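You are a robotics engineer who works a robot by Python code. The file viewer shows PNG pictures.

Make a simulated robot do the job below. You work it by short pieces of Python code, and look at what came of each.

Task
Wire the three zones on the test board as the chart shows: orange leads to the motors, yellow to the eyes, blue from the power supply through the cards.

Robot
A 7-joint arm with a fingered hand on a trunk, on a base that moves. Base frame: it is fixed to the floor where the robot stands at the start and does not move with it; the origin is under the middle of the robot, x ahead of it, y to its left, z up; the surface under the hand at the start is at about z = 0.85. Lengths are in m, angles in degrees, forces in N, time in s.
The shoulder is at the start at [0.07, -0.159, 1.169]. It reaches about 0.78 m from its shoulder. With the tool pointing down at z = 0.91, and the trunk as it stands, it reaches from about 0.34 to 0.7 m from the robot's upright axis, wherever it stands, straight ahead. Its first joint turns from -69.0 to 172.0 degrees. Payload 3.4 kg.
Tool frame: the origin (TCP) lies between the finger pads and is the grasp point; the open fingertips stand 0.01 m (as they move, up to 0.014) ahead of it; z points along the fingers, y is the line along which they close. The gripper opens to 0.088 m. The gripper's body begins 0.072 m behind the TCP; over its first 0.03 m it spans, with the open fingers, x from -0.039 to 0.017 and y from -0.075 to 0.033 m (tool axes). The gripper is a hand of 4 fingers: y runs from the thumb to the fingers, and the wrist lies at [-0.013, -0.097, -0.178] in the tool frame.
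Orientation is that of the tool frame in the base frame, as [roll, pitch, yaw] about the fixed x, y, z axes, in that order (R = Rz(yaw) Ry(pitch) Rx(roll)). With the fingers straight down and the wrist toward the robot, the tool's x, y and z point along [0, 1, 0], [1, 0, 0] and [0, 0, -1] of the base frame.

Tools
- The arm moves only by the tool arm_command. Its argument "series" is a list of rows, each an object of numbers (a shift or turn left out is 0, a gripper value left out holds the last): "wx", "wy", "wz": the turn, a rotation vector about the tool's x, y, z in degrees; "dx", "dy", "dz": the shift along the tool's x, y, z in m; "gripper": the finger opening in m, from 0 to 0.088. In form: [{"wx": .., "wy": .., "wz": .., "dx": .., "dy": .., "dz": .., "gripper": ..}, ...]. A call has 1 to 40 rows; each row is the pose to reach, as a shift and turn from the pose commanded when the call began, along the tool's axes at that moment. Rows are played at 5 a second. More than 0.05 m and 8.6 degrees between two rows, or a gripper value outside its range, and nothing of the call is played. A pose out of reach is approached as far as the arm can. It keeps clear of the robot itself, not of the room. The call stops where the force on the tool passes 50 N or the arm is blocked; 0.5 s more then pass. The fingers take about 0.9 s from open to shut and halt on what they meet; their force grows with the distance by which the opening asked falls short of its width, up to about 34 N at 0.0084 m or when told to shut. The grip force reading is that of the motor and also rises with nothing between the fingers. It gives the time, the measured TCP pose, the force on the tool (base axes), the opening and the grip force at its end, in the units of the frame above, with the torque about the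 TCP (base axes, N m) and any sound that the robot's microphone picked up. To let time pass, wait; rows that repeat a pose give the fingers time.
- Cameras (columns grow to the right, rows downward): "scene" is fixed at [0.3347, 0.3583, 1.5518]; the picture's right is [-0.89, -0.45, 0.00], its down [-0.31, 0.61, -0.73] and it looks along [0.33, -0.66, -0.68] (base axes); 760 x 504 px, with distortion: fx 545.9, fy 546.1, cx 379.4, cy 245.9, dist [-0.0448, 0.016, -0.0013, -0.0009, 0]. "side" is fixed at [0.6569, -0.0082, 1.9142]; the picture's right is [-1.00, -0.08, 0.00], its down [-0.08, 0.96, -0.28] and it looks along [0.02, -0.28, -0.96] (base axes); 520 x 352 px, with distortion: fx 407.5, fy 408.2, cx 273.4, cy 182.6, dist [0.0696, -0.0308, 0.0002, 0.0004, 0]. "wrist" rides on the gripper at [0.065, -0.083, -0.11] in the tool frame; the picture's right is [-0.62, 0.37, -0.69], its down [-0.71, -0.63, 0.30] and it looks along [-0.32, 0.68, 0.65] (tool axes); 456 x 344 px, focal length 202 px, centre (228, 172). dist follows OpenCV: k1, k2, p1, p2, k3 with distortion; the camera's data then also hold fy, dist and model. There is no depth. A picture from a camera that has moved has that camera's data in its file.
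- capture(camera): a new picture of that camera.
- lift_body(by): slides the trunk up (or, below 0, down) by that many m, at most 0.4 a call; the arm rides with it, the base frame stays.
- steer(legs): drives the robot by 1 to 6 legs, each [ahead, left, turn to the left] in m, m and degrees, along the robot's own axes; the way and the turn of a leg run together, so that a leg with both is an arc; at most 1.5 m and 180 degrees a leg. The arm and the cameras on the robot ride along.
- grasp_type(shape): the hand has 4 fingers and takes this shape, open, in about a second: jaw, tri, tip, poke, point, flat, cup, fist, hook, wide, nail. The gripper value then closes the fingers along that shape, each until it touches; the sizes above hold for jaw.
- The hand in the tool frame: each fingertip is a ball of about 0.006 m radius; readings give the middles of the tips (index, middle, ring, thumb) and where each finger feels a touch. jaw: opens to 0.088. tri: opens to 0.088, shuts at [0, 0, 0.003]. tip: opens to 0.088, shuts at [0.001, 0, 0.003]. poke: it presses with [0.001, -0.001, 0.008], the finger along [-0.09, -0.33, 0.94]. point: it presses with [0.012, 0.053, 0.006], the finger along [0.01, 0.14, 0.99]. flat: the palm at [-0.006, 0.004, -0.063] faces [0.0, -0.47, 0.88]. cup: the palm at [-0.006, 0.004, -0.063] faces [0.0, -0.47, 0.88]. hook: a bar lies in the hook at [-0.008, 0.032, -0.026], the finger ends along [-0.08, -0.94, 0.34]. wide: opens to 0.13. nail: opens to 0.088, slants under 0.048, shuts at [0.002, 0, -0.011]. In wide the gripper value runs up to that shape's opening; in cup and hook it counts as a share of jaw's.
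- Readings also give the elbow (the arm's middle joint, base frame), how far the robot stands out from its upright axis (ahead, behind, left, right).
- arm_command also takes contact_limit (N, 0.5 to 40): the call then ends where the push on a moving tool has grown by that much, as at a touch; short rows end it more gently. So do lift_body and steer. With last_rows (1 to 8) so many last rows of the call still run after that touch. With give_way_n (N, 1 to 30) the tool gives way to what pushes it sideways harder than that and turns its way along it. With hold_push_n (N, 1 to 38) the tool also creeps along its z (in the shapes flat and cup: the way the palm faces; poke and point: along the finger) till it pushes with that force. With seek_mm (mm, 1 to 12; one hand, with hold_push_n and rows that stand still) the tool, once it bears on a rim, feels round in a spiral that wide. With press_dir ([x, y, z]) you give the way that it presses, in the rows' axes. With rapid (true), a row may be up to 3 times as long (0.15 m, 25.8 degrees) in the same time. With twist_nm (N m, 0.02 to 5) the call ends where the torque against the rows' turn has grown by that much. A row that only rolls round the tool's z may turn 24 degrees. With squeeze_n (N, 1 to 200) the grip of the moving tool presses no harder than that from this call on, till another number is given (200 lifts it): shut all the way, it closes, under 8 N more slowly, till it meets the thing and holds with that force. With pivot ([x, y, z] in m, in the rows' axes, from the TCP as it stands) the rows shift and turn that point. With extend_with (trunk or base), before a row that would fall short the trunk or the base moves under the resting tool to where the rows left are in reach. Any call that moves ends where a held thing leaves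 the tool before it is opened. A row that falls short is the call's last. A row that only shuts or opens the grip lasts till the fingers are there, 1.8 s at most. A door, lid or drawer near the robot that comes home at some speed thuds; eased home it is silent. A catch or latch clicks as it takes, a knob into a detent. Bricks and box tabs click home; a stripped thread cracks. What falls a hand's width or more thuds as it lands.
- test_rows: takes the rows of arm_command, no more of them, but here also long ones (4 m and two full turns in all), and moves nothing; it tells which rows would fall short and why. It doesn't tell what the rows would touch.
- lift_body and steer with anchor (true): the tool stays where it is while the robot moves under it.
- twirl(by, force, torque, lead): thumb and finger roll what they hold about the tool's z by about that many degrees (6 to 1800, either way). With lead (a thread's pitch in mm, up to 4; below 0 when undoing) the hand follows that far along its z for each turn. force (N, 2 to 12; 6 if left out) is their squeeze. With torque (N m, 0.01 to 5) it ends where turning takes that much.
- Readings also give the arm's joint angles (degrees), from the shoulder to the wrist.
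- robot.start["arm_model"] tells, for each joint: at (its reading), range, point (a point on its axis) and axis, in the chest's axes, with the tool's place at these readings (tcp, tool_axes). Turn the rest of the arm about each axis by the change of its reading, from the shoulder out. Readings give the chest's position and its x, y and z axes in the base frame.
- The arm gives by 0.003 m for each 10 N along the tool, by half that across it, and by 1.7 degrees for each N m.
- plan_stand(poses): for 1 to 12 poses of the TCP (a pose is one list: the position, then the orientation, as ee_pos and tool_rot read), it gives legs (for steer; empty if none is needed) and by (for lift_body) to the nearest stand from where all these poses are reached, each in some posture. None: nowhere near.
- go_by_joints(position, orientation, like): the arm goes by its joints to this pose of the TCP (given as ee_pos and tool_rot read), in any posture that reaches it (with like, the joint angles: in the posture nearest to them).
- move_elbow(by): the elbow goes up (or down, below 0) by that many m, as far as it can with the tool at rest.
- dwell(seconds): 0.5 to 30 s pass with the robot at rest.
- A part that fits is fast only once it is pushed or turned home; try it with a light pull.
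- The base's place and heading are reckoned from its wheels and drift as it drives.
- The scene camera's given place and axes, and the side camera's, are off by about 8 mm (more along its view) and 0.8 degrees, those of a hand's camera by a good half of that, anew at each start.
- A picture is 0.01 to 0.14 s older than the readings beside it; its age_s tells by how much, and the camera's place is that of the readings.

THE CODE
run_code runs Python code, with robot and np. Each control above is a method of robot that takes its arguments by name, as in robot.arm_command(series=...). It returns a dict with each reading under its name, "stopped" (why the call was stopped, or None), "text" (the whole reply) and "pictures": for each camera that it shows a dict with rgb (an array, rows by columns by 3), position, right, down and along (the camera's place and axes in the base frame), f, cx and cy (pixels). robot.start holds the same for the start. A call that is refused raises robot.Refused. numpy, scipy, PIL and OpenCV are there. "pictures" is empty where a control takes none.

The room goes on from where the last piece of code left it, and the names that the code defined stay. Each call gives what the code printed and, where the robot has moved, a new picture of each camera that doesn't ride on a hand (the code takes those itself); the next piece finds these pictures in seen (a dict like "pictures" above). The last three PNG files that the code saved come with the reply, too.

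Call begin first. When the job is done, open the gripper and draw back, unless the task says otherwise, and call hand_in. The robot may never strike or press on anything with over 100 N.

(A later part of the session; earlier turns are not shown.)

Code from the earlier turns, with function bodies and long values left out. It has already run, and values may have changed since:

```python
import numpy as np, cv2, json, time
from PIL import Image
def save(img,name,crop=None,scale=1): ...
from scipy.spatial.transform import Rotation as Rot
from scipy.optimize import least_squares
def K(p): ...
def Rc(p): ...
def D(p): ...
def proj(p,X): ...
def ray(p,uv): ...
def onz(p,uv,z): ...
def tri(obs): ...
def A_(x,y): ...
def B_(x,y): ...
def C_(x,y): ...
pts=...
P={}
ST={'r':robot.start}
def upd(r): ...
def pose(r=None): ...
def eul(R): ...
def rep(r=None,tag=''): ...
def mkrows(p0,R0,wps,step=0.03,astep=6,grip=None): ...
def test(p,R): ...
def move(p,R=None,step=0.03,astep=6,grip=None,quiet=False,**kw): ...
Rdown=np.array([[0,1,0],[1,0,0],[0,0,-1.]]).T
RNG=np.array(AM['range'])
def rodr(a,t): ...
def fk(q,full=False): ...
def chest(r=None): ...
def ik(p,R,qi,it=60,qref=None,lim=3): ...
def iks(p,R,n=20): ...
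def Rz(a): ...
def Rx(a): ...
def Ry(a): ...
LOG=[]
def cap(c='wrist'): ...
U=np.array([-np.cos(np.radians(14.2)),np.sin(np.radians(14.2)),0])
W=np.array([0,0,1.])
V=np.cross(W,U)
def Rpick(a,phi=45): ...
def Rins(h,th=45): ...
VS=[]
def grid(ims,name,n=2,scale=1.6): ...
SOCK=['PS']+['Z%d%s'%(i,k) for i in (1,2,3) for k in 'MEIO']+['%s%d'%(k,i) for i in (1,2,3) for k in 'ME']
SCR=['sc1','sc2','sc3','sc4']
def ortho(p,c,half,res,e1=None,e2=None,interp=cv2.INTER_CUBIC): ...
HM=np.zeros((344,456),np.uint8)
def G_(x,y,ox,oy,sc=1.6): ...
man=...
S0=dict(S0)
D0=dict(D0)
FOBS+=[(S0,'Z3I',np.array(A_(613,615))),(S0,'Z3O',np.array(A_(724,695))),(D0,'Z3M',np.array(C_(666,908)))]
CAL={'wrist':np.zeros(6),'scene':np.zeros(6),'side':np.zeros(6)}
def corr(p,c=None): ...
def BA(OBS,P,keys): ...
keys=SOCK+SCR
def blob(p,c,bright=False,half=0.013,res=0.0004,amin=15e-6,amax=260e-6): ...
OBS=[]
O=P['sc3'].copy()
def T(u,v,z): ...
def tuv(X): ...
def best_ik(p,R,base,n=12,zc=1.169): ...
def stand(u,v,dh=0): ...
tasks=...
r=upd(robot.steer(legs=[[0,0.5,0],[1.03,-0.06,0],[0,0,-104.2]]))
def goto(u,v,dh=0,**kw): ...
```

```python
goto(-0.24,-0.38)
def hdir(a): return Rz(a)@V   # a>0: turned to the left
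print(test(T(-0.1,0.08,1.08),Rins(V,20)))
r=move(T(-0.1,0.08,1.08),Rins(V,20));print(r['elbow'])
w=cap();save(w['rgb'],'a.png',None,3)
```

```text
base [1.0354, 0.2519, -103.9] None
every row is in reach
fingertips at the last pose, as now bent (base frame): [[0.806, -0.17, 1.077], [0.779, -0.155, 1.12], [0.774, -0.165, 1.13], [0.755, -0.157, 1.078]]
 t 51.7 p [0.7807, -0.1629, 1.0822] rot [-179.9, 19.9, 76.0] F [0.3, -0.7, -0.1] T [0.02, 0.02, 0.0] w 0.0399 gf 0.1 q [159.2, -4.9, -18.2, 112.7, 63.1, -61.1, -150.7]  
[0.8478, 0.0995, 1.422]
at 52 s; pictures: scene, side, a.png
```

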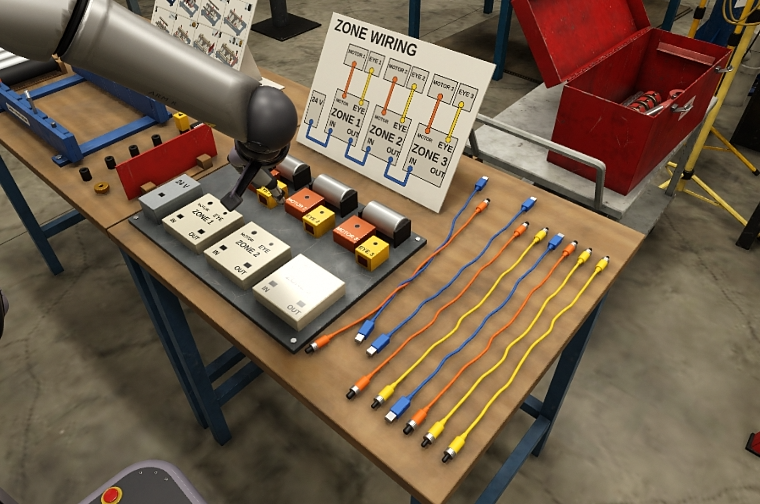

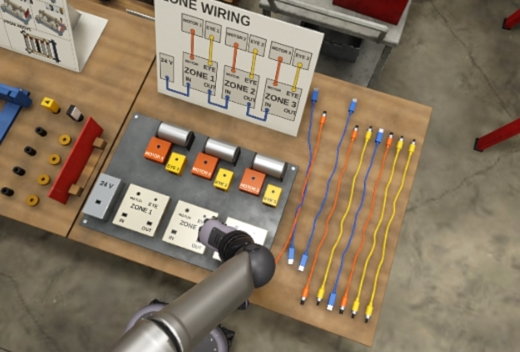

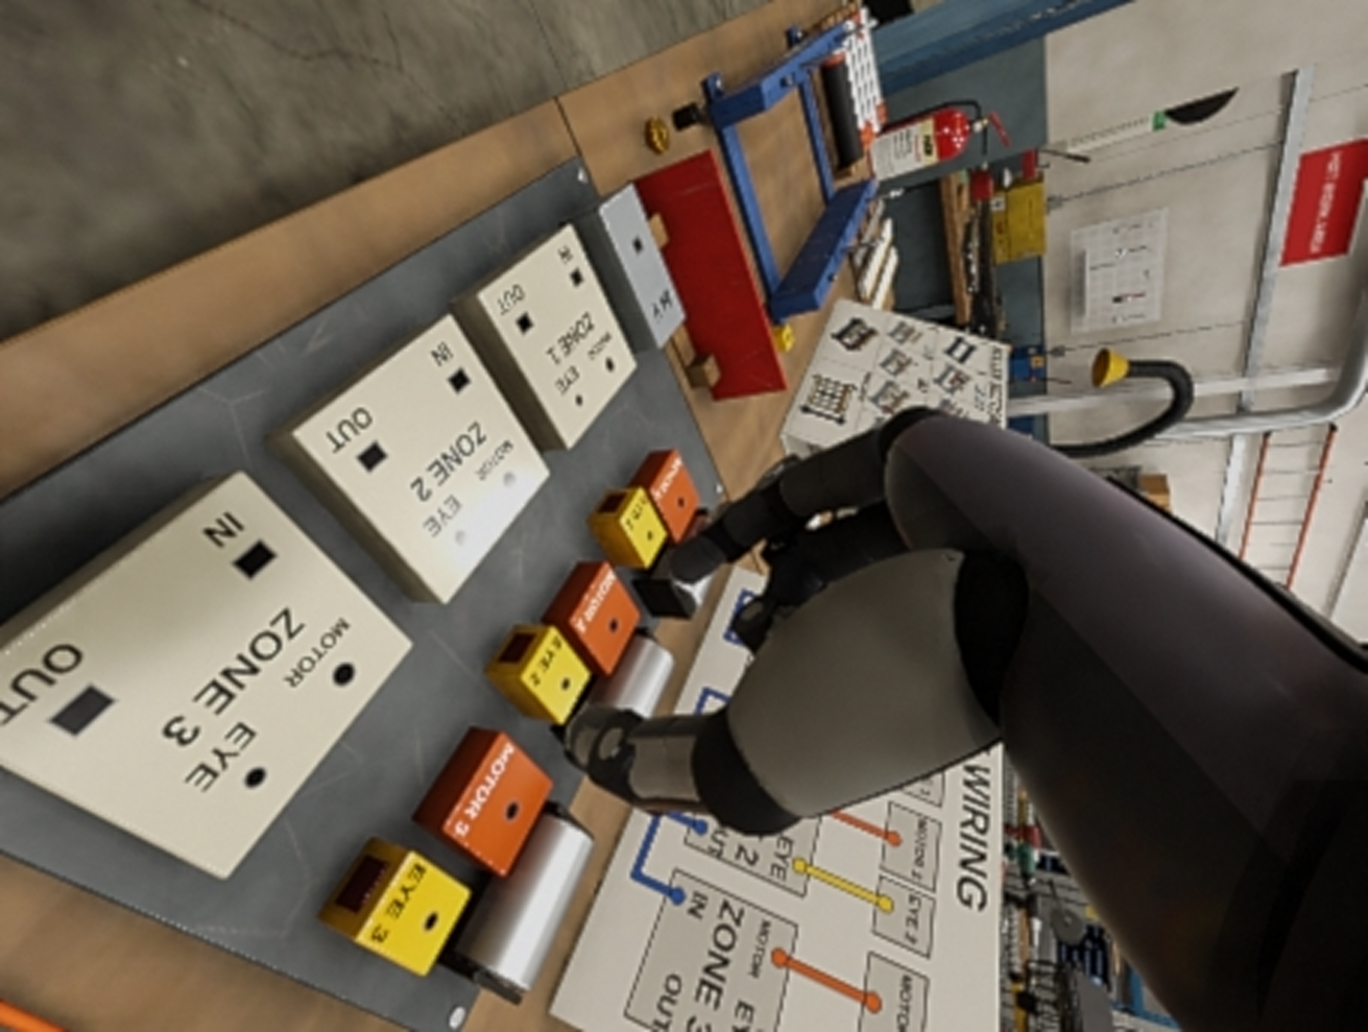

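```python
b=best_ik(T(-0.1,0.08,1.08),Rins(V,20),ST['r']['robot x, y, heading'],n=40);print(b)
VS2=[w]
plan=[(T(-0.15,0.12,1.0),Rins(V,35)),(T(-0.30,0.14,1.0),Rins(V,35)),(T(-0.36,0.11,0.96),Rins(V,45)),(T(-0.36,0.25,0.97),Rins(V,45)),(T(-0.33,0.2,1.03),Rins(V,0)),(T(-0.33,0.1,1.0),Rpick(-V,30)),
(T(-0.2,0.12,1.02),Rpick(-U,20)),(T(-0.3,0.2,1.0),Rpick(-U,45)),(T(-0.1,0.22,1.0),Rpick(-U,0)),(T(-0.15,0.2,0.98),Rpick(-V,10)),(T(-0.09,0.24,0.97),Rins(V,45)),(T(-0.08,0.11,0.96),Rins(V,45))]
for p,R in plan:
    t=test(p,R).split('\n')[0]
    if not t.startswith('every'): print('SKIP',t);continue
    r=move(p,R);upd(robot.dwell(seconds=0.5));VS2.append(cap())
grid([v['rgb'] for v in VS2],'a.png',3,1.1)
```

```text
(np.float64(30.956944947552003), array([ 88.7972,  71.3963, 106.7391, 113.0431, -67.7247, -66.2568, -55.5105]), array([ 0.1852, -0.4132,  0.0067]))
 t 53.5 p [0.8195, -0.2112, 1.0009] rot [-179.8, 35.1, 75.6] F [-0.3, -0.2, 0.3] T [0.0, 0.01, -0.02] w 0.0399 gf 0.1 q [146.3, 31.6, 12.9, 118.5, 60.6, -11.9, -173.5]  
 t 55.8 p [0.9618, -0.2702, 0.9987] rot [-180.0, 35.0, 75.9] F [0.6, 0.0, 0.0] T [0.03, 0.0, -0.02] w 0.0399 gf 0.1 q [130.4, 17.5, 38.3, 108.1, 44.7, 5.1, -144.7]  
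 t 58.0 p [1.025, -0.2548, 0.958] rot [179.8, 44.6, 75.8] F [0.8, 0.8, -0.3] T [-0.02, 0.0, 0.02] w 0.0399 gf 0.1 q [110.2, 18.5, 55.1, 112.7, 23.0, 32.3, -140.8]  
 t 60.2 p [0.9923, -0.3903, 0.9729] rot [179.7, 45.4, 75.5] F [0.0, 0.3, -0.3] T [-0.03, -0.01, -0.04] w 0.0399 gf 0.0 q [112.9, 3.4, 41.4, 76.2, 35.0, 2.4, -141.9]  
 t 63.9 p [0.9743, -0.3344, 1.0323] rot [-179.8, 0.0, 75.9] F [-0.8, -0.4, 0.1] T [0.02, 0.0, -0.01] w 0.0399 gf 0.1 q [118.5, -13.4, 8.9, 45.8, 37.5, -65.7, -88.1]  
 t 66.2 p [1.0001, -0.2372, 0.9969] rot [180.0, -29.9, 75.9] F [0.5, 0.1, -0.1] T [-0.05, -0.01, -0.02] w 0.0399 gf 0.0 q [115.9, -12.0, 12.0, 54.8, 38.9, -79.4, -76.9]  
 t 70.5 p [0.8669, -0.2243, 1.0216] rot [-179.8, -20.2, -14.4] F [-0.3, 0.5, 1.4] T [0.03, 0.01, -0.02] w 0.0399 gf 0.0 q [154.1, -2.6, 6.7, 119.0, 114.3, -11.7, -96.7]  
 t 72.6 p [0.9467, -0.3277, 1.0003] rot [-179.8, -44.9, -14.5] F [0.9, 0.1, 0.4] T [-0.02, -0.03, 0.0] w 0.0399 gf 0.1 q [130.3, 0.8, 15.7, 94.9, 117.9, -20.9, -90.9]  
 t 75.3 p [0.7444, -0.2945, 1.0013] rot [180.0, 0.0, -14.1] F [0.1, -0.7, 0.0] T [0.0, -0.01, -0.01] w 0.0399 gf 0.1 q [137.7, -13.9, -12.8, 93.2, 64.1, -16.8, -51.8]  
 t 79.5 p [0.8014, -0.2917, 0.9779] rot [179.6, -10.0, 75.8] F [0.5, -0.4, 1.0] T [0.02, -0.01, 0.02] w 0.0399 gf 0.1 q [108.1, 4.5, 3.4, 39.1, 32.5, -82.0, -97.6]  
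 t 82.6 p [0.7338, -0.3152, 0.9711] rot [-179.7, 45.2, 76.1] F [-0.2, -0.7, 0.1] T [0.0, -0.04, 0.01] w 0.0399 gf 0.0 q [122.9, 38.6, 25.6, 88.7, 34.2, -18.5, -163.6]  
 t 84.7 p [0.7557, -0.1859, 0.9597] rot [-180.0, 45.1, 75.9] F [0.1, -0.1, -0.3] T [0.0, 0.02, 0.01] w 0.0399 gf 0.0 q [141.1, 61.7, 14.2, 121.8, 11.0, -2.7, -156.6]
at 85 s; pictures: scene, side, a.png
```

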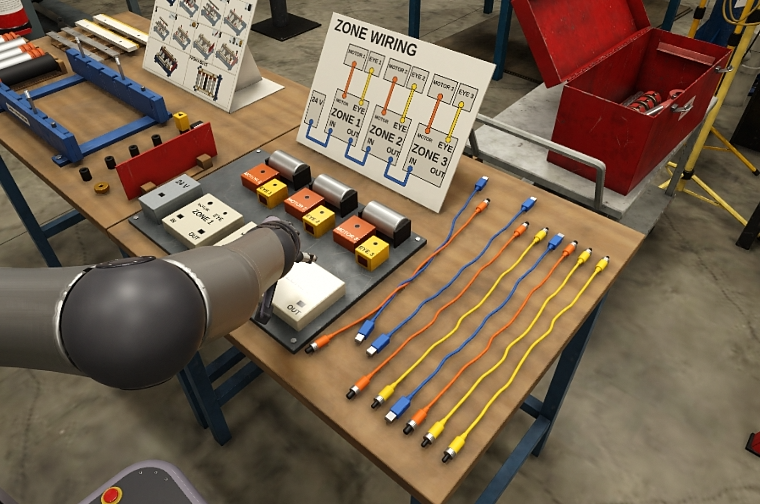

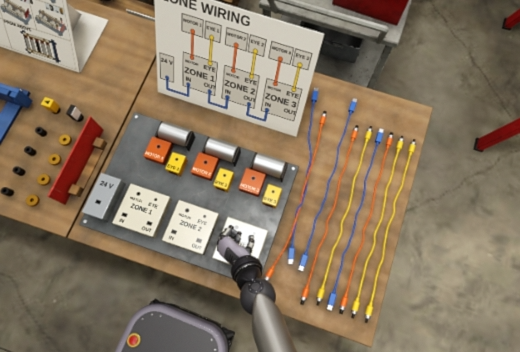

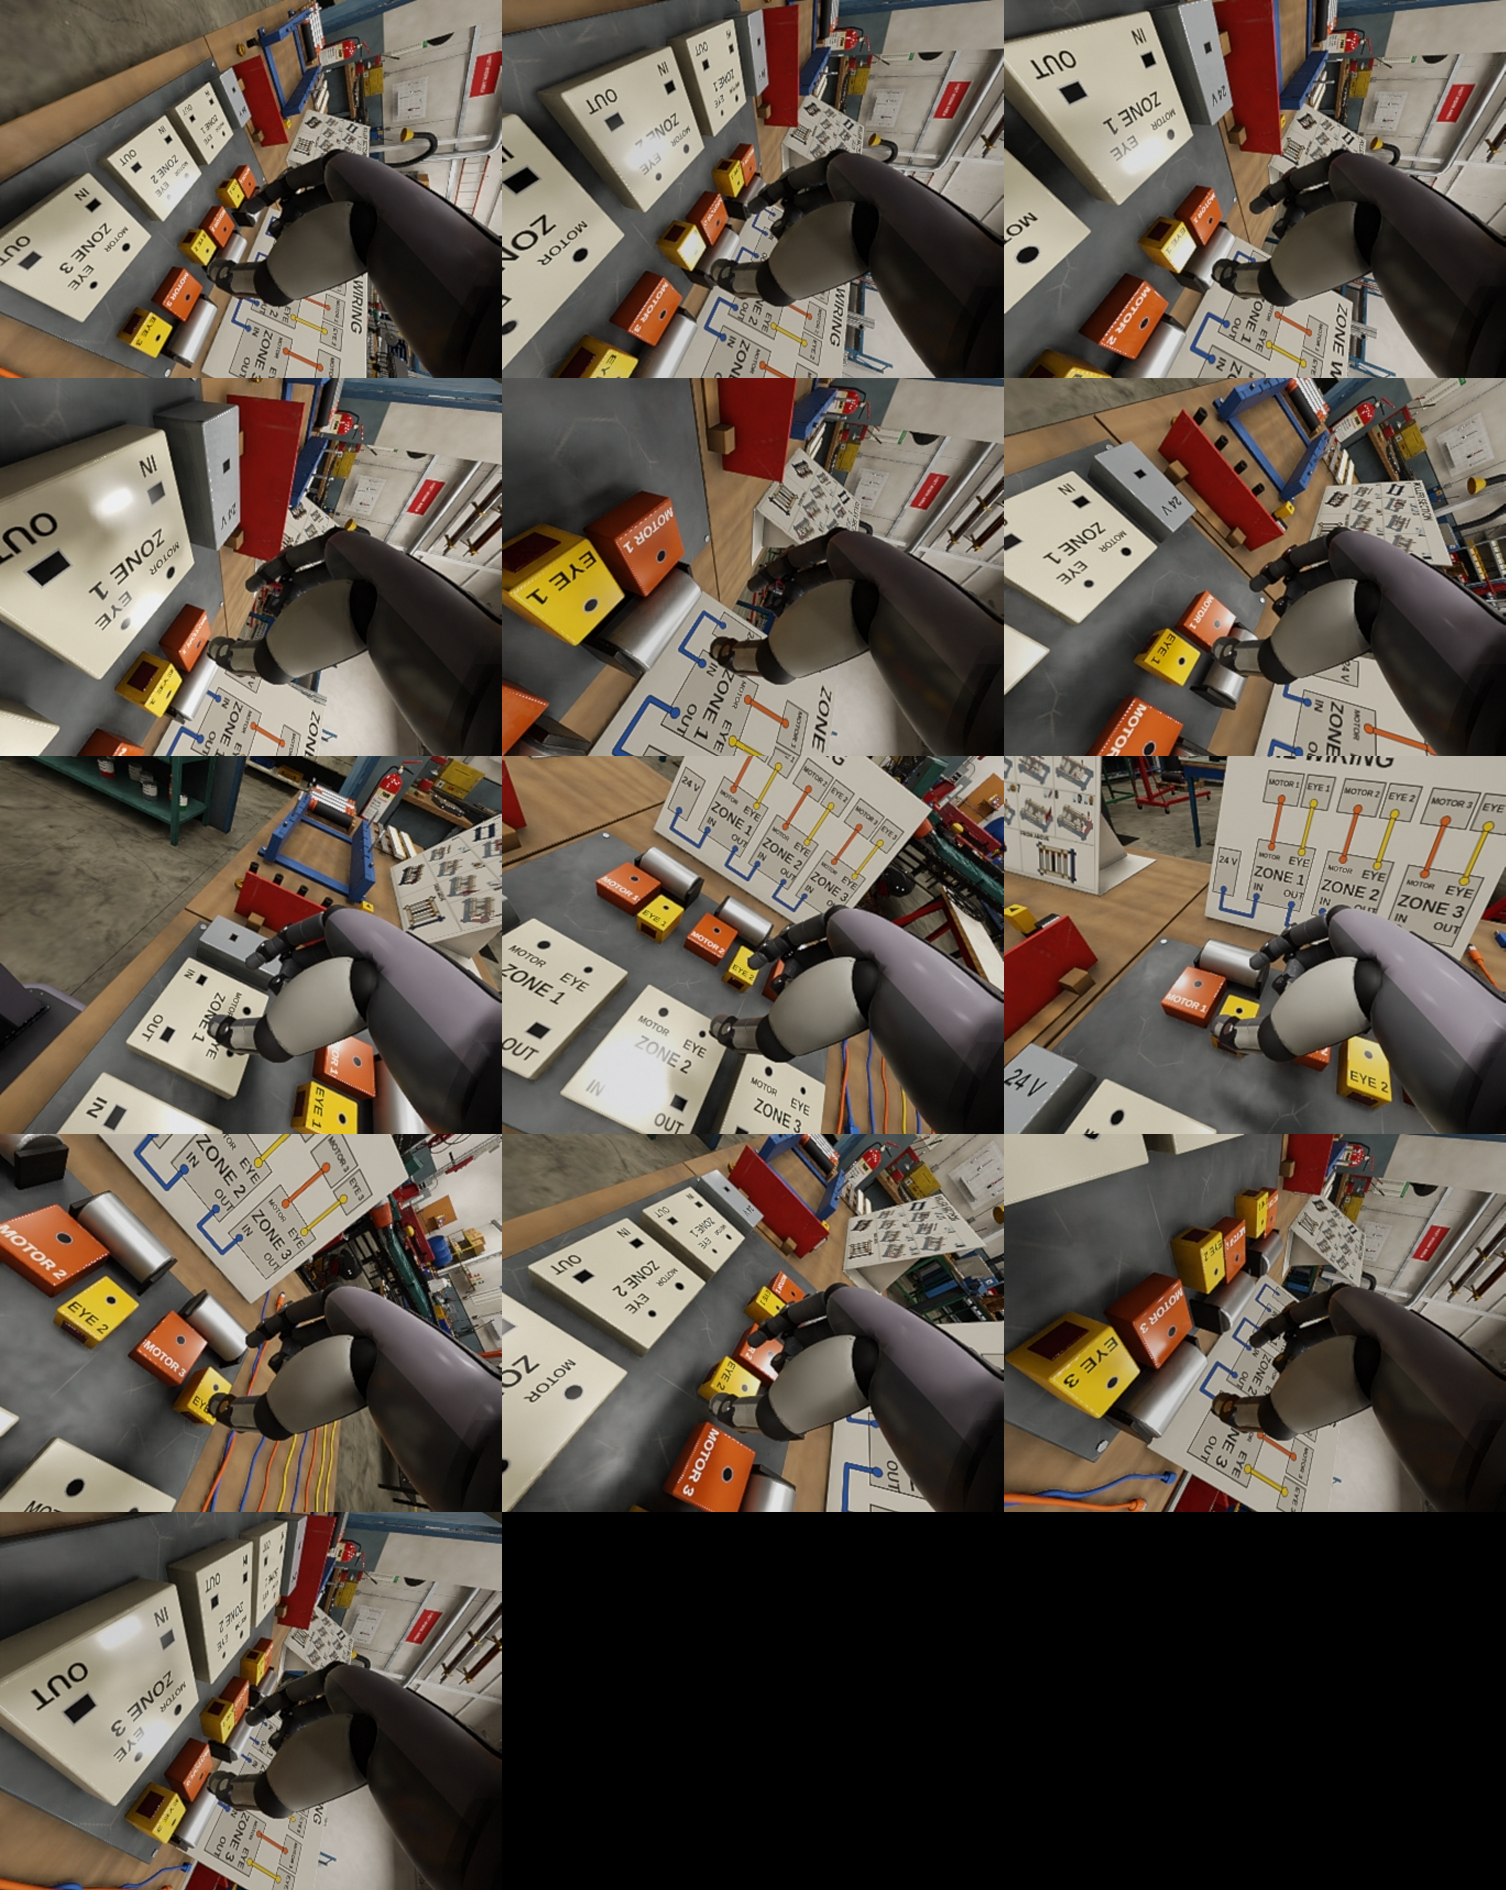

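```python
CB=T(-0.23,0.15,0)
OFF=np.zeros(4) # odom -> world: tx,ty,tz,yaw(rad)
def o2w(p,R,off=None):
    off=OFF if off is None else off;Q=Rz(np.degrees(off[3]));return Q@(p-CB)+CB+off[:3],Q@R
def w2o(p,R):
    Q=Rz(np.degrees(OFF[3]));return Q.T@(np.array(p)-OFF[:3]-CB)+CB,(None if R is None else Q.T@R)
def corr(p,c=None,off=None):
    if 'raw' in p: p=p['raw']
    c=CAL[p['cam']] if c is None else c
    R=Rc(p);u_,_,v_=np.linalg.svd(R);R=u_@v_
    o=dict(p);o['raw']=p;pos=p['position']+c[:3]@R
    R=Rot.from_rotvec(c[3:6]).as_matrix()@R
    if p['cam']=='wrist':
        off=p.get('off',np.zeros(4)) if off is None else off
        pos,Rt=o2w(pos,R.T,off);R=Rt.T;o['tool']=o2w(*p['tool'],off)
    o['position']=pos;o['right'],o['down'],o['along']=R
    return o
def detect(v,off,tol=0.005,dmax=0.45,ks=None):
    c=corr(v,off=off);out=[]
    for k in (ks or keys):
        d=P[k]-c['position'];n=np.linalg.norm(d)
        if n>dmax or -d[2]/n<0.22: continue
        b=blob(c,P[k],k in SCR)
        if b and np.linalg.norm(b['X']-P[k])<tol: out.append((v,k,b['uv'],b))
    return out
best=[]
for dx in np.arange(-0.04,0.041,0.008):
    for dy in np.arange(-0.04,0.041,0.008):
        best.append((len(detect(VS2[0],np.array([dx,dy,0,0]),0.007,ks=SOCK)),dx,dy))
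best.sort(reverse=True);print(best[:5])
def fitoff(obs,off0,prior=(0.02,0.02,0.002,0.01)):
    def f(x): return np.r_[np.concatenate([(proj(corr(o[0],off=x),P[o[1]])-o[2])/0.4 for o in obs]),(x-off0)/np.array(prior)]
    o=least_squares(f,off0,loss='soft_l1',x_scale=0.01);return o.x,np.sqrt((o.fun[:-4]**2).mean())*0.4
off=np.array([best[0][1],best[0][2],0,0])
off,e=fitoff(detect(VS2[0],off,0.007),off);print(off,e)
ob2=sum([detect(v,off) for v in VS2],[]);off,e=fitoff(ob2,off);print(len(ob2),off,e)
def BA2(OBS,keys,off,sg=0.4):
    cams=['wrist','scene','side']
    byv={}
    for o in OBS: v,k,uv=o[:3];byv.setdefault(id(v),[v,[],[]]);byv[id(v)][1].append(keys.index(k));byv[id(v)][2].append(uv)
    L=list(byv.values());nw=len(L);nk=len(keys)
    x0=np.r_[np.concatenate([CAL[c] for c in cams]),off,np.concatenate([P[k] for k in keys]),np.zeros(6*nw)]
    def f(x,split=False):
        X=x[22:22+3*nk].reshape(-1,3);E=x[22+3*nk:].reshape(-1,6);res=[]
        for j,(v,ki,uv) in enumerate(L):
            i=cams.index(v['cam']);of=x[18:22] if any(v is t for t in VS2) else np.zeros(4)
            res.append((np.atleast_2d(proj(corr(v,x[6*i:6*i+6]+E[j],of),X[ki]))-np.array(uv)).ravel()/sg)
        if split: return res
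        res+= [x[:3]/0.005,x[3:6]/0.009,x[6:9]/0.01,x[9:12]/0.014,x[12:15]/0.01,x[15:18]/0.014,(E/np.array([4e-4]*3+[1.5e-3]*3)).ravel(),[x[20]/0.002]]
        return np.concatenate(res)
    o=least_squares(f,x0,loss='soft_l1',x_scale=0.01,max_nfev=15)
    for i,c in enumerate(cams): CAL[c]=o.x[6*i:6*i+6]
    for i,k in enumerate(keys): P[k]=o.x[22+3*i:25+3*i]
    print('rms px',[round(float(np.sqrt((r_**2).mean())*sg),2) for r_ in f(o.x,True)])
    cov=np.linalg.inv(o.jac.T@o.jac);print(CAL,o.x[18:22]);print('sd',np.sqrt(np.diag(cov))[:6])
    print(np.round(o.x[22+3*nk:].reshape(-1,6)*1000,1))
    return o.x[18:22]
t0=time.time();off=BA2(OBS+FOBS+ob2,keys,off,0.25);print(time.time()-t0)
for k in keys: print(k,P[k],tuv(P[k]))
```

```text
[(7, np.float64(-0.016), np.float64(0.016)), (5, np.float64(-0.016), np.float64(0.024)), (5, np.float64(-0.016), np.float64(0.008)), (3, np.float64(0.03200000000000001), np.float64(0.0)), (3, np.float64(0.03200000000000001), np.float64(-0.008))]
[-0.0192  0.017   0.0021 -0.0515] 0.30181667472773777
82 [-0.0206  0.0186  0.003  -0.0515] 1.1393164086407042
rms px [0.07, 0.06, 0.08, 0.07, 0.06, 0.11, 0.1, 0.14, 0.21, 0.08, 0.07, 0.21, 0.06, 0.14, 0.05, 0.15, 0.05, 0.08, 0.17]
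{'wrist': array([ 0.0015, -0.0023,  0.0073,  0.01  ,  0.0016, -0.0031]), 'scene': array([-0.0058, -0.0082,  0.0102,  0.0003, -0.0026, -0.009 ]), 'side': array([-0.0053,  0.0032, -0.0065, -0.003 , -0.0125,  0.    ])} [-0.0189  0.0179  0.0006 -0.0536]
sd [0.0005 0.0005 0.0006 0.0014 0.0017 0.0014]
[[ 0.2 -0.2  0.1 -1.2 -0.7  0.1]
 [-0.3  0.3 -0.4 -0.1  1.3  0.8]
 [-0.6  0.2 -0.6  1.   1.3 -0.5]
 [ 0.   0.   0.5  0.7  1.1 -0. ]
 [ 0.1 -0.2  0.2 -0.6  0.3 -0.8]
 [ 0.3 -0.1  0.1 -0.2 -1.4 -0.9]
 [-0.  -0.   0.   0.  -0.  -0.1]
 [-0.   0.  -0.  -0.  -0.1  0. ]
 [ 0.2 -0.1  0.3 -0.7 -1.4  0.1]
 [ 0.5  0.1 -0.7  0.9 -1.2  0.1]
 [-0.5  0.1  0.1  0.3  1.   0.1]
 [ 0.8 -0.5  0.4 -0.4 -1.3 -0.2]
 [-0.5  0.  -0.3  0.1  1.  -0.1]
 [ 0.1 -0.1  0.  -0.6 -0.6  0.5]
 [-0.   0.1 -0.1  0.1  0.3  0.2]
 [ 0.1 -0.1 -0.1 -0.  -0.4  0.7]
 [-0.3  0.2  0.1  0.6  0.9  0.6]
 [-0.   1.  -0.7  0.3 -0.1 -0.4]
 [-0.1 -0.2  1.2 -0.  -0.3 -0.4]]
14.662371397018433
PS [ 1.1115 -0.2228  0.9032] [-0.4351  0.0584  0.9032]
Z1M [ 1.0198 -0.2544  0.8912] [-0.3539  0.1115  0.8912]
Z1E [ 0.973  -0.2422  0.8915] [-0.3055  0.1111  0.8915]
Z1I [ 1.0452 -0.1972  0.8912] [-0.3645  0.0497  0.8912]
Z1O [ 0.9795 -0.18    0.8912] [-0.2965  0.0493  0.8912]
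Z2M [ 0.8893 -0.2202  0.8913] [-0.219   0.1103  0.8913]
Z2E [ 0.8429 -0.2082  0.8913] [-0.1711  0.1101  0.8913]
Z2I [ 0.9148 -0.163   0.8912] [-0.2297  0.0486  0.8912]
Z2O [ 0.849  -0.1459  0.8911] [-0.1617  0.0482  0.8911]
Z3M [ 0.759  -0.1862  0.8912] [-0.0843  0.1094  0.8912]
Z3E [ 0.7124 -0.1741  0.8912] [-0.0361  0.109   0.8912]
Z3I [ 0.7841 -0.1289  0.8912] [-0.0947  0.0476  0.8912]
Z3O [ 0.7186 -0.1118  0.891 ] [-0.0269  0.0471  0.891 ]
M1 [ 0.9888 -0.3877  0.8912] [-0.3565  0.2483  0.8912]
E1 [ 0.9338 -0.3537  0.8974] [-0.2949  0.2288  0.8974]
M2 [ 0.8584 -0.3537  0.8915] [-0.2217  0.2473  0.8915]
E2 [ 0.8034 -0.3198  0.8974] [-0.1602  0.2279  0.8974]
M3 [ 0.7281 -0.3195  0.8915] [-0.087   0.2462  0.8915]
E3 [ 0.673  -0.2856  0.8974] [-0.0253  0.2268  0.8974]
sc1 [ 1.0736 -0.4825  0.8621] [-0.462   0.3194  0.8621]
sc2 [ 1.1518 -0.1774  0.8637] [-0.463   0.0044  0.8637]
sc3 [ 0.7034 -0.0603  0.8652] [0.0005 0.0009 0.8652]
sc4 [ 0.6233 -0.364   0.8653] [0.0036 0.315  0.8653]
at 85 s; pictures: none, as the robot has not moved
```

```python
OFF=off.copy()
for v in VS2: v['off']=OFF.copy()
d=P['Z3O']+P['Z3I']+P['M3']+P['E3']-P['Z1O']-P['Z1I']-P['M1']-P['E1'];d[2]=0;U=d/np.linalg.norm(d);V=np.cross(W,U);print(np.degrees(np.arctan2(U[1],-U[0])))
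O=P['sc3'].copy();O[2]=0
for k in SOCK: print(k,tuv(P[k]))
def pose_o(r=None):
    r=r or ST['r']
    return np.array(r['ee_pos'],float),Rot.from_euler('xyz',r['tool_rot'],degrees=True).as_matrix()
def pose(r=None): return o2w(*pose_o(r))
def cap(c='wrist'):
    p=dict(robot.capture(camera=c)['pictures'][c])
    p['tool']=pose_o();p['cam']=c;p['q']=ST['r']['joint angles'];p['tips']=ST['r']['fingertips'];p['off']=OFF.copy()
    LOG.append(p);p['id']=len(LOG)-1
    return corr(p)
def rep(r=None,tag=''):
    r=r or ST['r'];p,R=pose(r);F=np.array([U,V,W])@Rz(np.degrees(OFF[3]))@np.array(r['contact_force'])
    print(tag,'t',r.get('time_s'),'uvz',tuv(p),'Fuvw',np.round(F,1),'w',r['gripper_width'],'gf',r['gripper_force'],'q',np.round(r['joint angles']).astype(int),'STOP:' if r['stopped'] else '',r['stopped'] or '',
      {k:v for k,v in r.items() if k not in STD and k!='text'})
STD=set(robot.start.keys())|{'pictures',"joints allow a turn about the tool's z of"}
def basew():
    x,y,h=ST['r']['robot x, y, heading'];p,_=o2w(np.array([x,y,0]),np.eye(3));return [p[0],p[1],h+np.degrees(OFF[3])]
def goto(u,v,dh=0,**kw):
    x,y,h=basew();t=stand(u,v,dh)
    d=Rz(-h)@np.array([t[0]-x,t[1]-y,0]);turn=(t[2]-h+180)%360-180
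    legs=[]
    if np.hypot(d[0],d[1])>0.004: legs.append([float(d[0]),float(d[1]),0])
    if abs(turn)>5: legs.append([0,0,float(turn)])
    if not legs: return ST['r']
    r=upd(robot.steer(legs=legs,**kw));b=basew();print('base',tuv([b[0],b[1],0]),b[2],r['stopped']);return r
b=basew();print(tuv([b[0],b[1],0]),b[2])
def gridlines(im,X,step=0.01,lab=True,frame=None):
    im=np.ascontiguousarray(im).copy();t=(X-O)@np.array([U,V]).T
    us=t[0,:,0];vs=t[:,0,1]
    for u in np.arange(np.ceil(us[0]/step),us[-1]/step+1e-9)*step:
        i=int(round(np.interp(u,us,np.arange(len(us)))));im[:,i]=im[:,i]*0.7+np.array([0,255,255])*0.3
        if lab: cv2.putText(im,'%d'%round(u*1000),(i+1,10),0,0.35,(255,255,255),1)
    for v in np.arange(np.ceil(vs[-1]/step),vs[0]/step+1e-9)*step:
        i=int(round(np.interp(v,vs[::-1],np.arange(len(vs))[::-1])));im[i]=im[i]*0.7+np.array([0,255,255])*0.3
        if lab: cv2.putText(im,'%d'%round(v*1000),(1,i-1),0,0.35,(255,255,255),1)
    return im
def top(p,u,v,z,half,res,step=0.01):
    im,X=ortho(p,T(u,v,z),half,res);return gridlines(im,X,step)
ims=[top(corr(VS[i]),0.16,0.04,0.861,(0.14,0.06),0.0002) for i in (3,4,0)]
Image.fromarray(np.vstack(ims)).save('a.png')
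```

```text
14.647976228559015
PS [-0.436   0.054   0.9032]
Z1M [-0.3553  0.1078  0.8912]
Z1E [-0.3068  0.1078  0.8915]
Z1I [-0.3654  0.0459  0.8912]
Z1O [-0.2974  0.046   0.8912]
Z2M [-0.2204  0.1077  0.8913]
Z2E [-0.1725  0.1078  0.8913]
Z2I [-0.2305  0.0459  0.8912]
Z2O [-0.1626  0.0459  0.8911]
Z3M [-0.0856  0.1078  0.8912]
Z3E [-0.0375  0.1078  0.8912]
Z3I [-0.0955  0.0459  0.8912]
Z3O [-0.0278  0.0459  0.891 ]
M1 [-0.3589  0.2446  0.8912]
E1 [-0.2972  0.2256  0.8974]
M2 [-0.2242  0.2446  0.8915]
E2 [-0.1624  0.2257  0.8974]
M3 [-0.0894  0.2445  0.8915]
E3 [-0.0276  0.2257  0.8974]
[-0.2481 -0.3972  0.    ] -106.97127568117021
at 85 s; pictures: a.png
```

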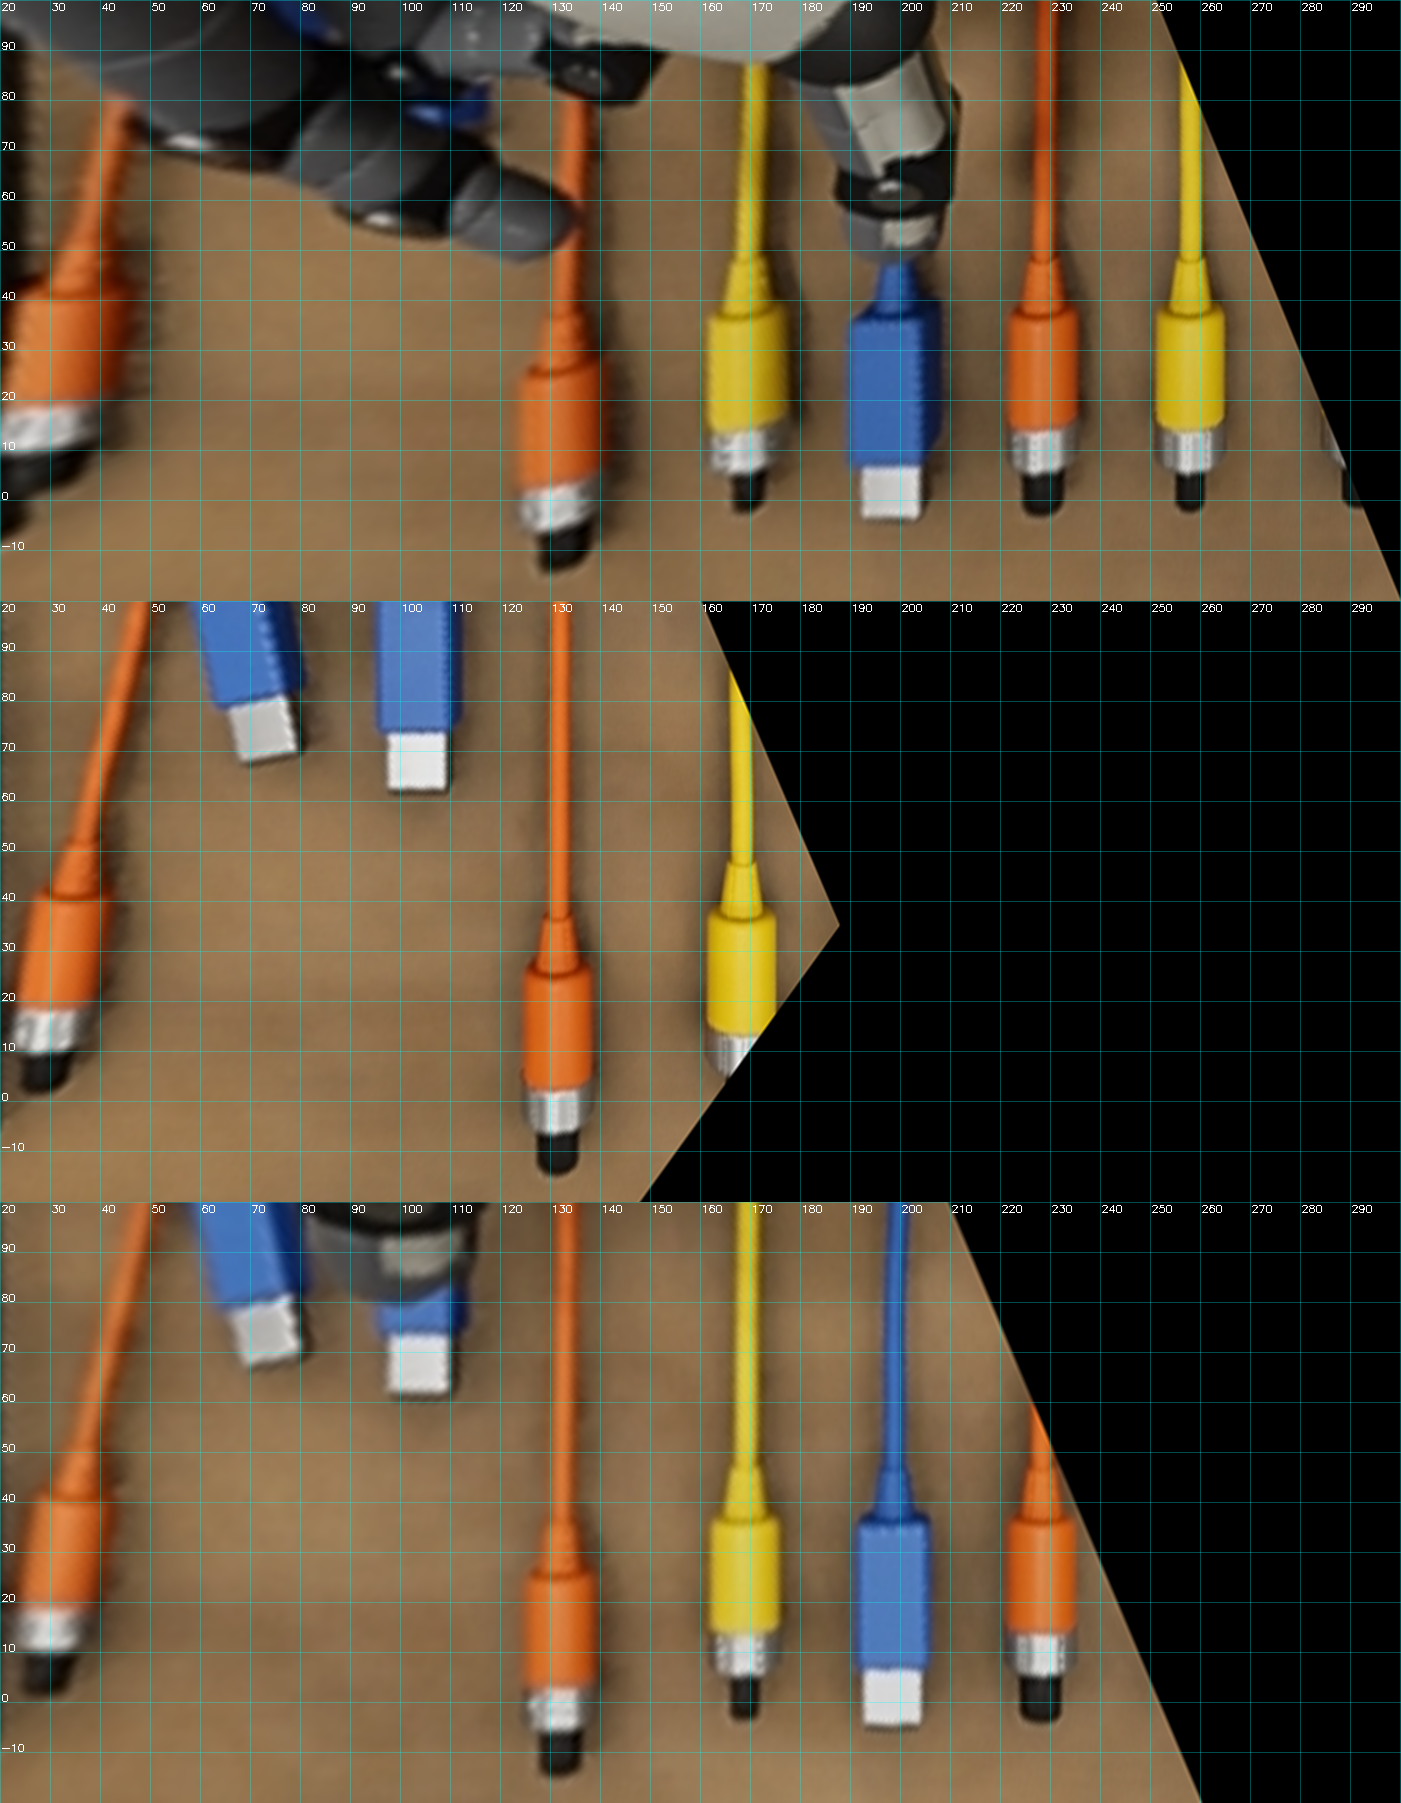

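```python
def rows_to(wps,step=0.03,astep=6,grip=None):
    p0,R0=pose_o();return mkrows(p0,R0,[w2o(p,R) for p,R in wps],step,astep,grip)
def test(p,R,wps=None):
    rows=rows_to(wps or [(p,R)],0.05,8)
    return robot.test_rows(series=rows[:40])['text'].split('\n')[0]
def path(wps,step=0.03,astep=6,grip=None,quiet=False,**kw):
    rows=rows_to(wps,step,astep,grip)
    if len(rows)>40:
        if len(wps)>1:
            for w_ in wps:
                r=path([w_],step,astep,grip,True,**kw)
                if r['stopped']: break
            if not quiet: rep(r)
            return r
        r=upd(robot.arm_command(series=rows[:40],**kw))
        if not r['stopped']: return path(wps,step,astep,grip,quiet,**kw)
    else: r=upd(robot.arm_command(series=rows,**kw))
    if not quiet: rep(r)
    return r
def err(p,R):
    p0,R0=pose();return np.linalg.norm(p-p0),(0 if R is None else np.degrees(Rot.from_matrix(R0.T@R).magnitude()))
def move(p,R=None,step=0.03,astep=6,grip=None,quiet=False,fine=0,**kw):
    r=path([(p,R)],step,astep,grip,True,**kw)
    for i in range(fine):
        e=err(p,R)
        if r['stopped'] or (e[0]<0.0005 and e[1]<0.4) or e[0]>0.01: break
        r=path([(p,R)],step,astep,grip,True,**kw)
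    if not quiet: rep(r,'e %.1fmm %.1fdeg'%(err(p,R)[0]*1000,err(p,R)[1]))
    return r
def tipmid(r=None):
    t=np.array((r or ST['r'])['fingertips']);return (t[0]+t[3])/2
ZT=0.8535
r=move(T(-0.05,0.08,1.03),Rpick(-V,0))
goto(-0.02,-0.35)
print(test(T(0.131,0.012,0.92),Rpick(-V,45)))
r=move(T(0.131,0.012,0.93),Rpick(-V,45),grip=0.03,fine=1)
w=cap();save(w['rgb'],'a.png',None,2)
Image.fromarray(top(w,0.14,0.04,0.8605,(0.1,0.06),0.0002)).save('b.png')
```

```text
e 2.5mm 0.1deg t 87.3 uvz [-0.0479  0.0794  1.0288] Fuvw [ 0.3 -1.   0. ] w 0.0399 gf 0.0 q [ 143   24    3   89   18  -62 -113]   {}
base [-0.0225 -0.3504  0.    ] -106.97127568117021 None
every row is in reach
e 2.1mm 0.4deg t 92.2 uvz [0.132  0.0138 0.9296] Fuvw [-0.4  0.3 -0.2] w 0.0287 gf 0.1 q [119  15   3  85  20 -81 -96]   {}
at 92 s; pictures: scene, side, a.png, b.png
```

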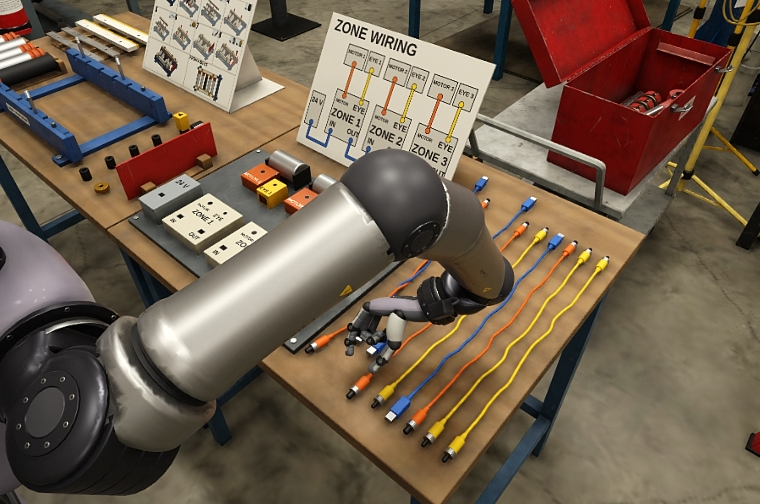

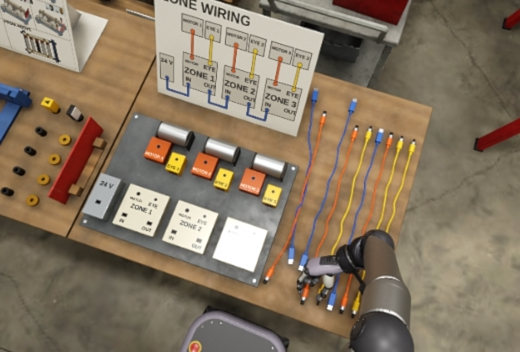

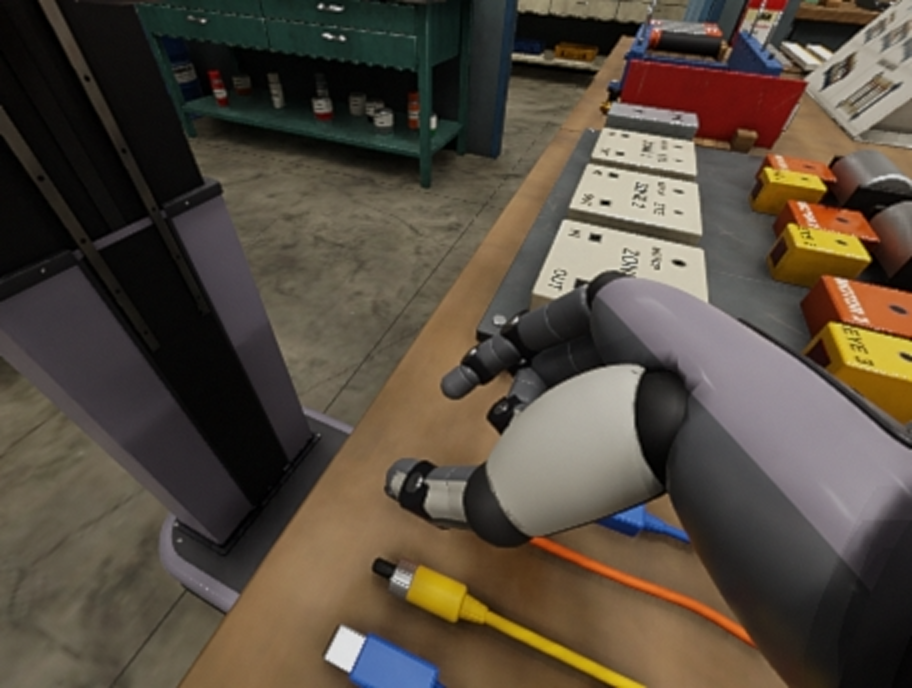

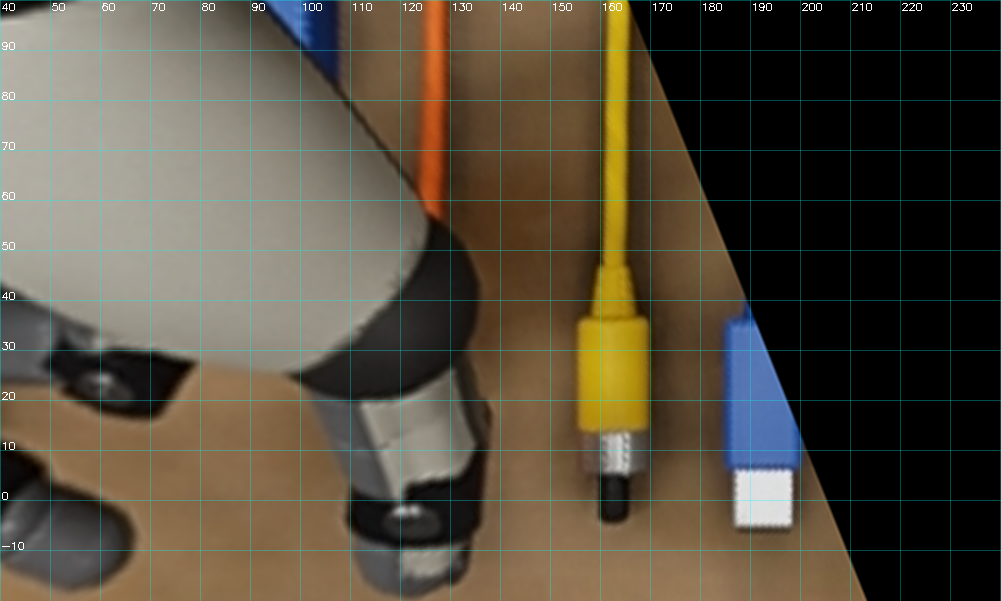

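```python
Rp=Rpick(-V,45);tg=T(0.131,0.012,0.93)
for i in range(4):
    r=move(tg,Rp)
r=upd(robot.dwell(seconds=1));rep(r)
for d in [0.001*U,0.001*U,-0.001*U,-0.001*U,0.001*V,0.001*V,-0.001*V,-0.001*V]:
    p0,R0=pose();r=path([(p0+d,R0)],quiet=True);print(np.round(np.array([U,V,W])@d*1000,1),np.round((tuv(pose()[0])-tuv(p0))*1000,1),r['time_s'])
r=move(T(0.125,0.045,0.91),Rp)
w=cap();save(w['rgb'],'a.png',None,2)
Image.fromarray(top(w,0.14,0.04,0.8605,(0.1,0.06),0.0002)).save('b.png')
```

```text
e 1.7mm 0.2deg t 92.8 uvz [0.131  0.0104 0.9308] Fuvw [-0.6  0.6 -0.4] w 0.0287 gf 0.1 q [119  15   4  86  20 -81 -96]   {}
e 2.2mm 0.2deg t 93.3 uvz [0.1298 0.0123 0.9319] Fuvw [ 0.3 -0.6  0. ] w 0.0287 gf 0.1 q [119  15   4  86  20 -81 -96]   {}
e 2.0mm 0.2deg t 93.9 uvz [0.1316 0.0137 0.9292] Fuvw [0.7 0.  0.1] w 0.0287 gf 0.1 q [119  15   4  85  20 -81 -96]   {}
e 1.6mm 0.4deg t 94.5 uvz [0.1319 0.0124 0.9313] Fuvw [0.6 0.9 0.1] w 0.0287 gf 0.1 q [119  15   3  86  20 -81 -96]   {}
 t 95.5 uvz [0.132  0.0124 0.9313] Fuvw [0.1 0.5 0.3] w 0.0287 gf 0.2 q [119  15   3  86  20 -81 -96]   {'mean force': [0.05, 0.11, -0.03]}
[1. 0. 0.] [0.1 0.  0. ] 95.8
[1. 0. 0.] [ 1.  -1.1  0.3] 96.3
[-1. -0.  0.] [-0.6  0.8 -0.8] 97.1
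[-1. -0.  0.] [-1.5 -0.7  0.9] 97.5
[-0.  1.  0.] [0.8 0.5 0. ] 98.0
[-0.  1.  0.] [-0.3  1.8 -0.1] 98.5
[ 0. -1.  0.] [-0.1 -0.3  0.1] 98.8
[ 0. -1.  0.] [-1.2 -2.  -0.9] 99.2
e 0.5mm 0.1deg t 100.3 uvz [0.1247 0.0446 0.9102] Fuvw [-0.1 -0.   0.9] w 0.0287 gf 0.1 q [111  13   6  73  21 -85 -94]   {}
at 100 s; pictures: scene, side, a.png, b.png
```

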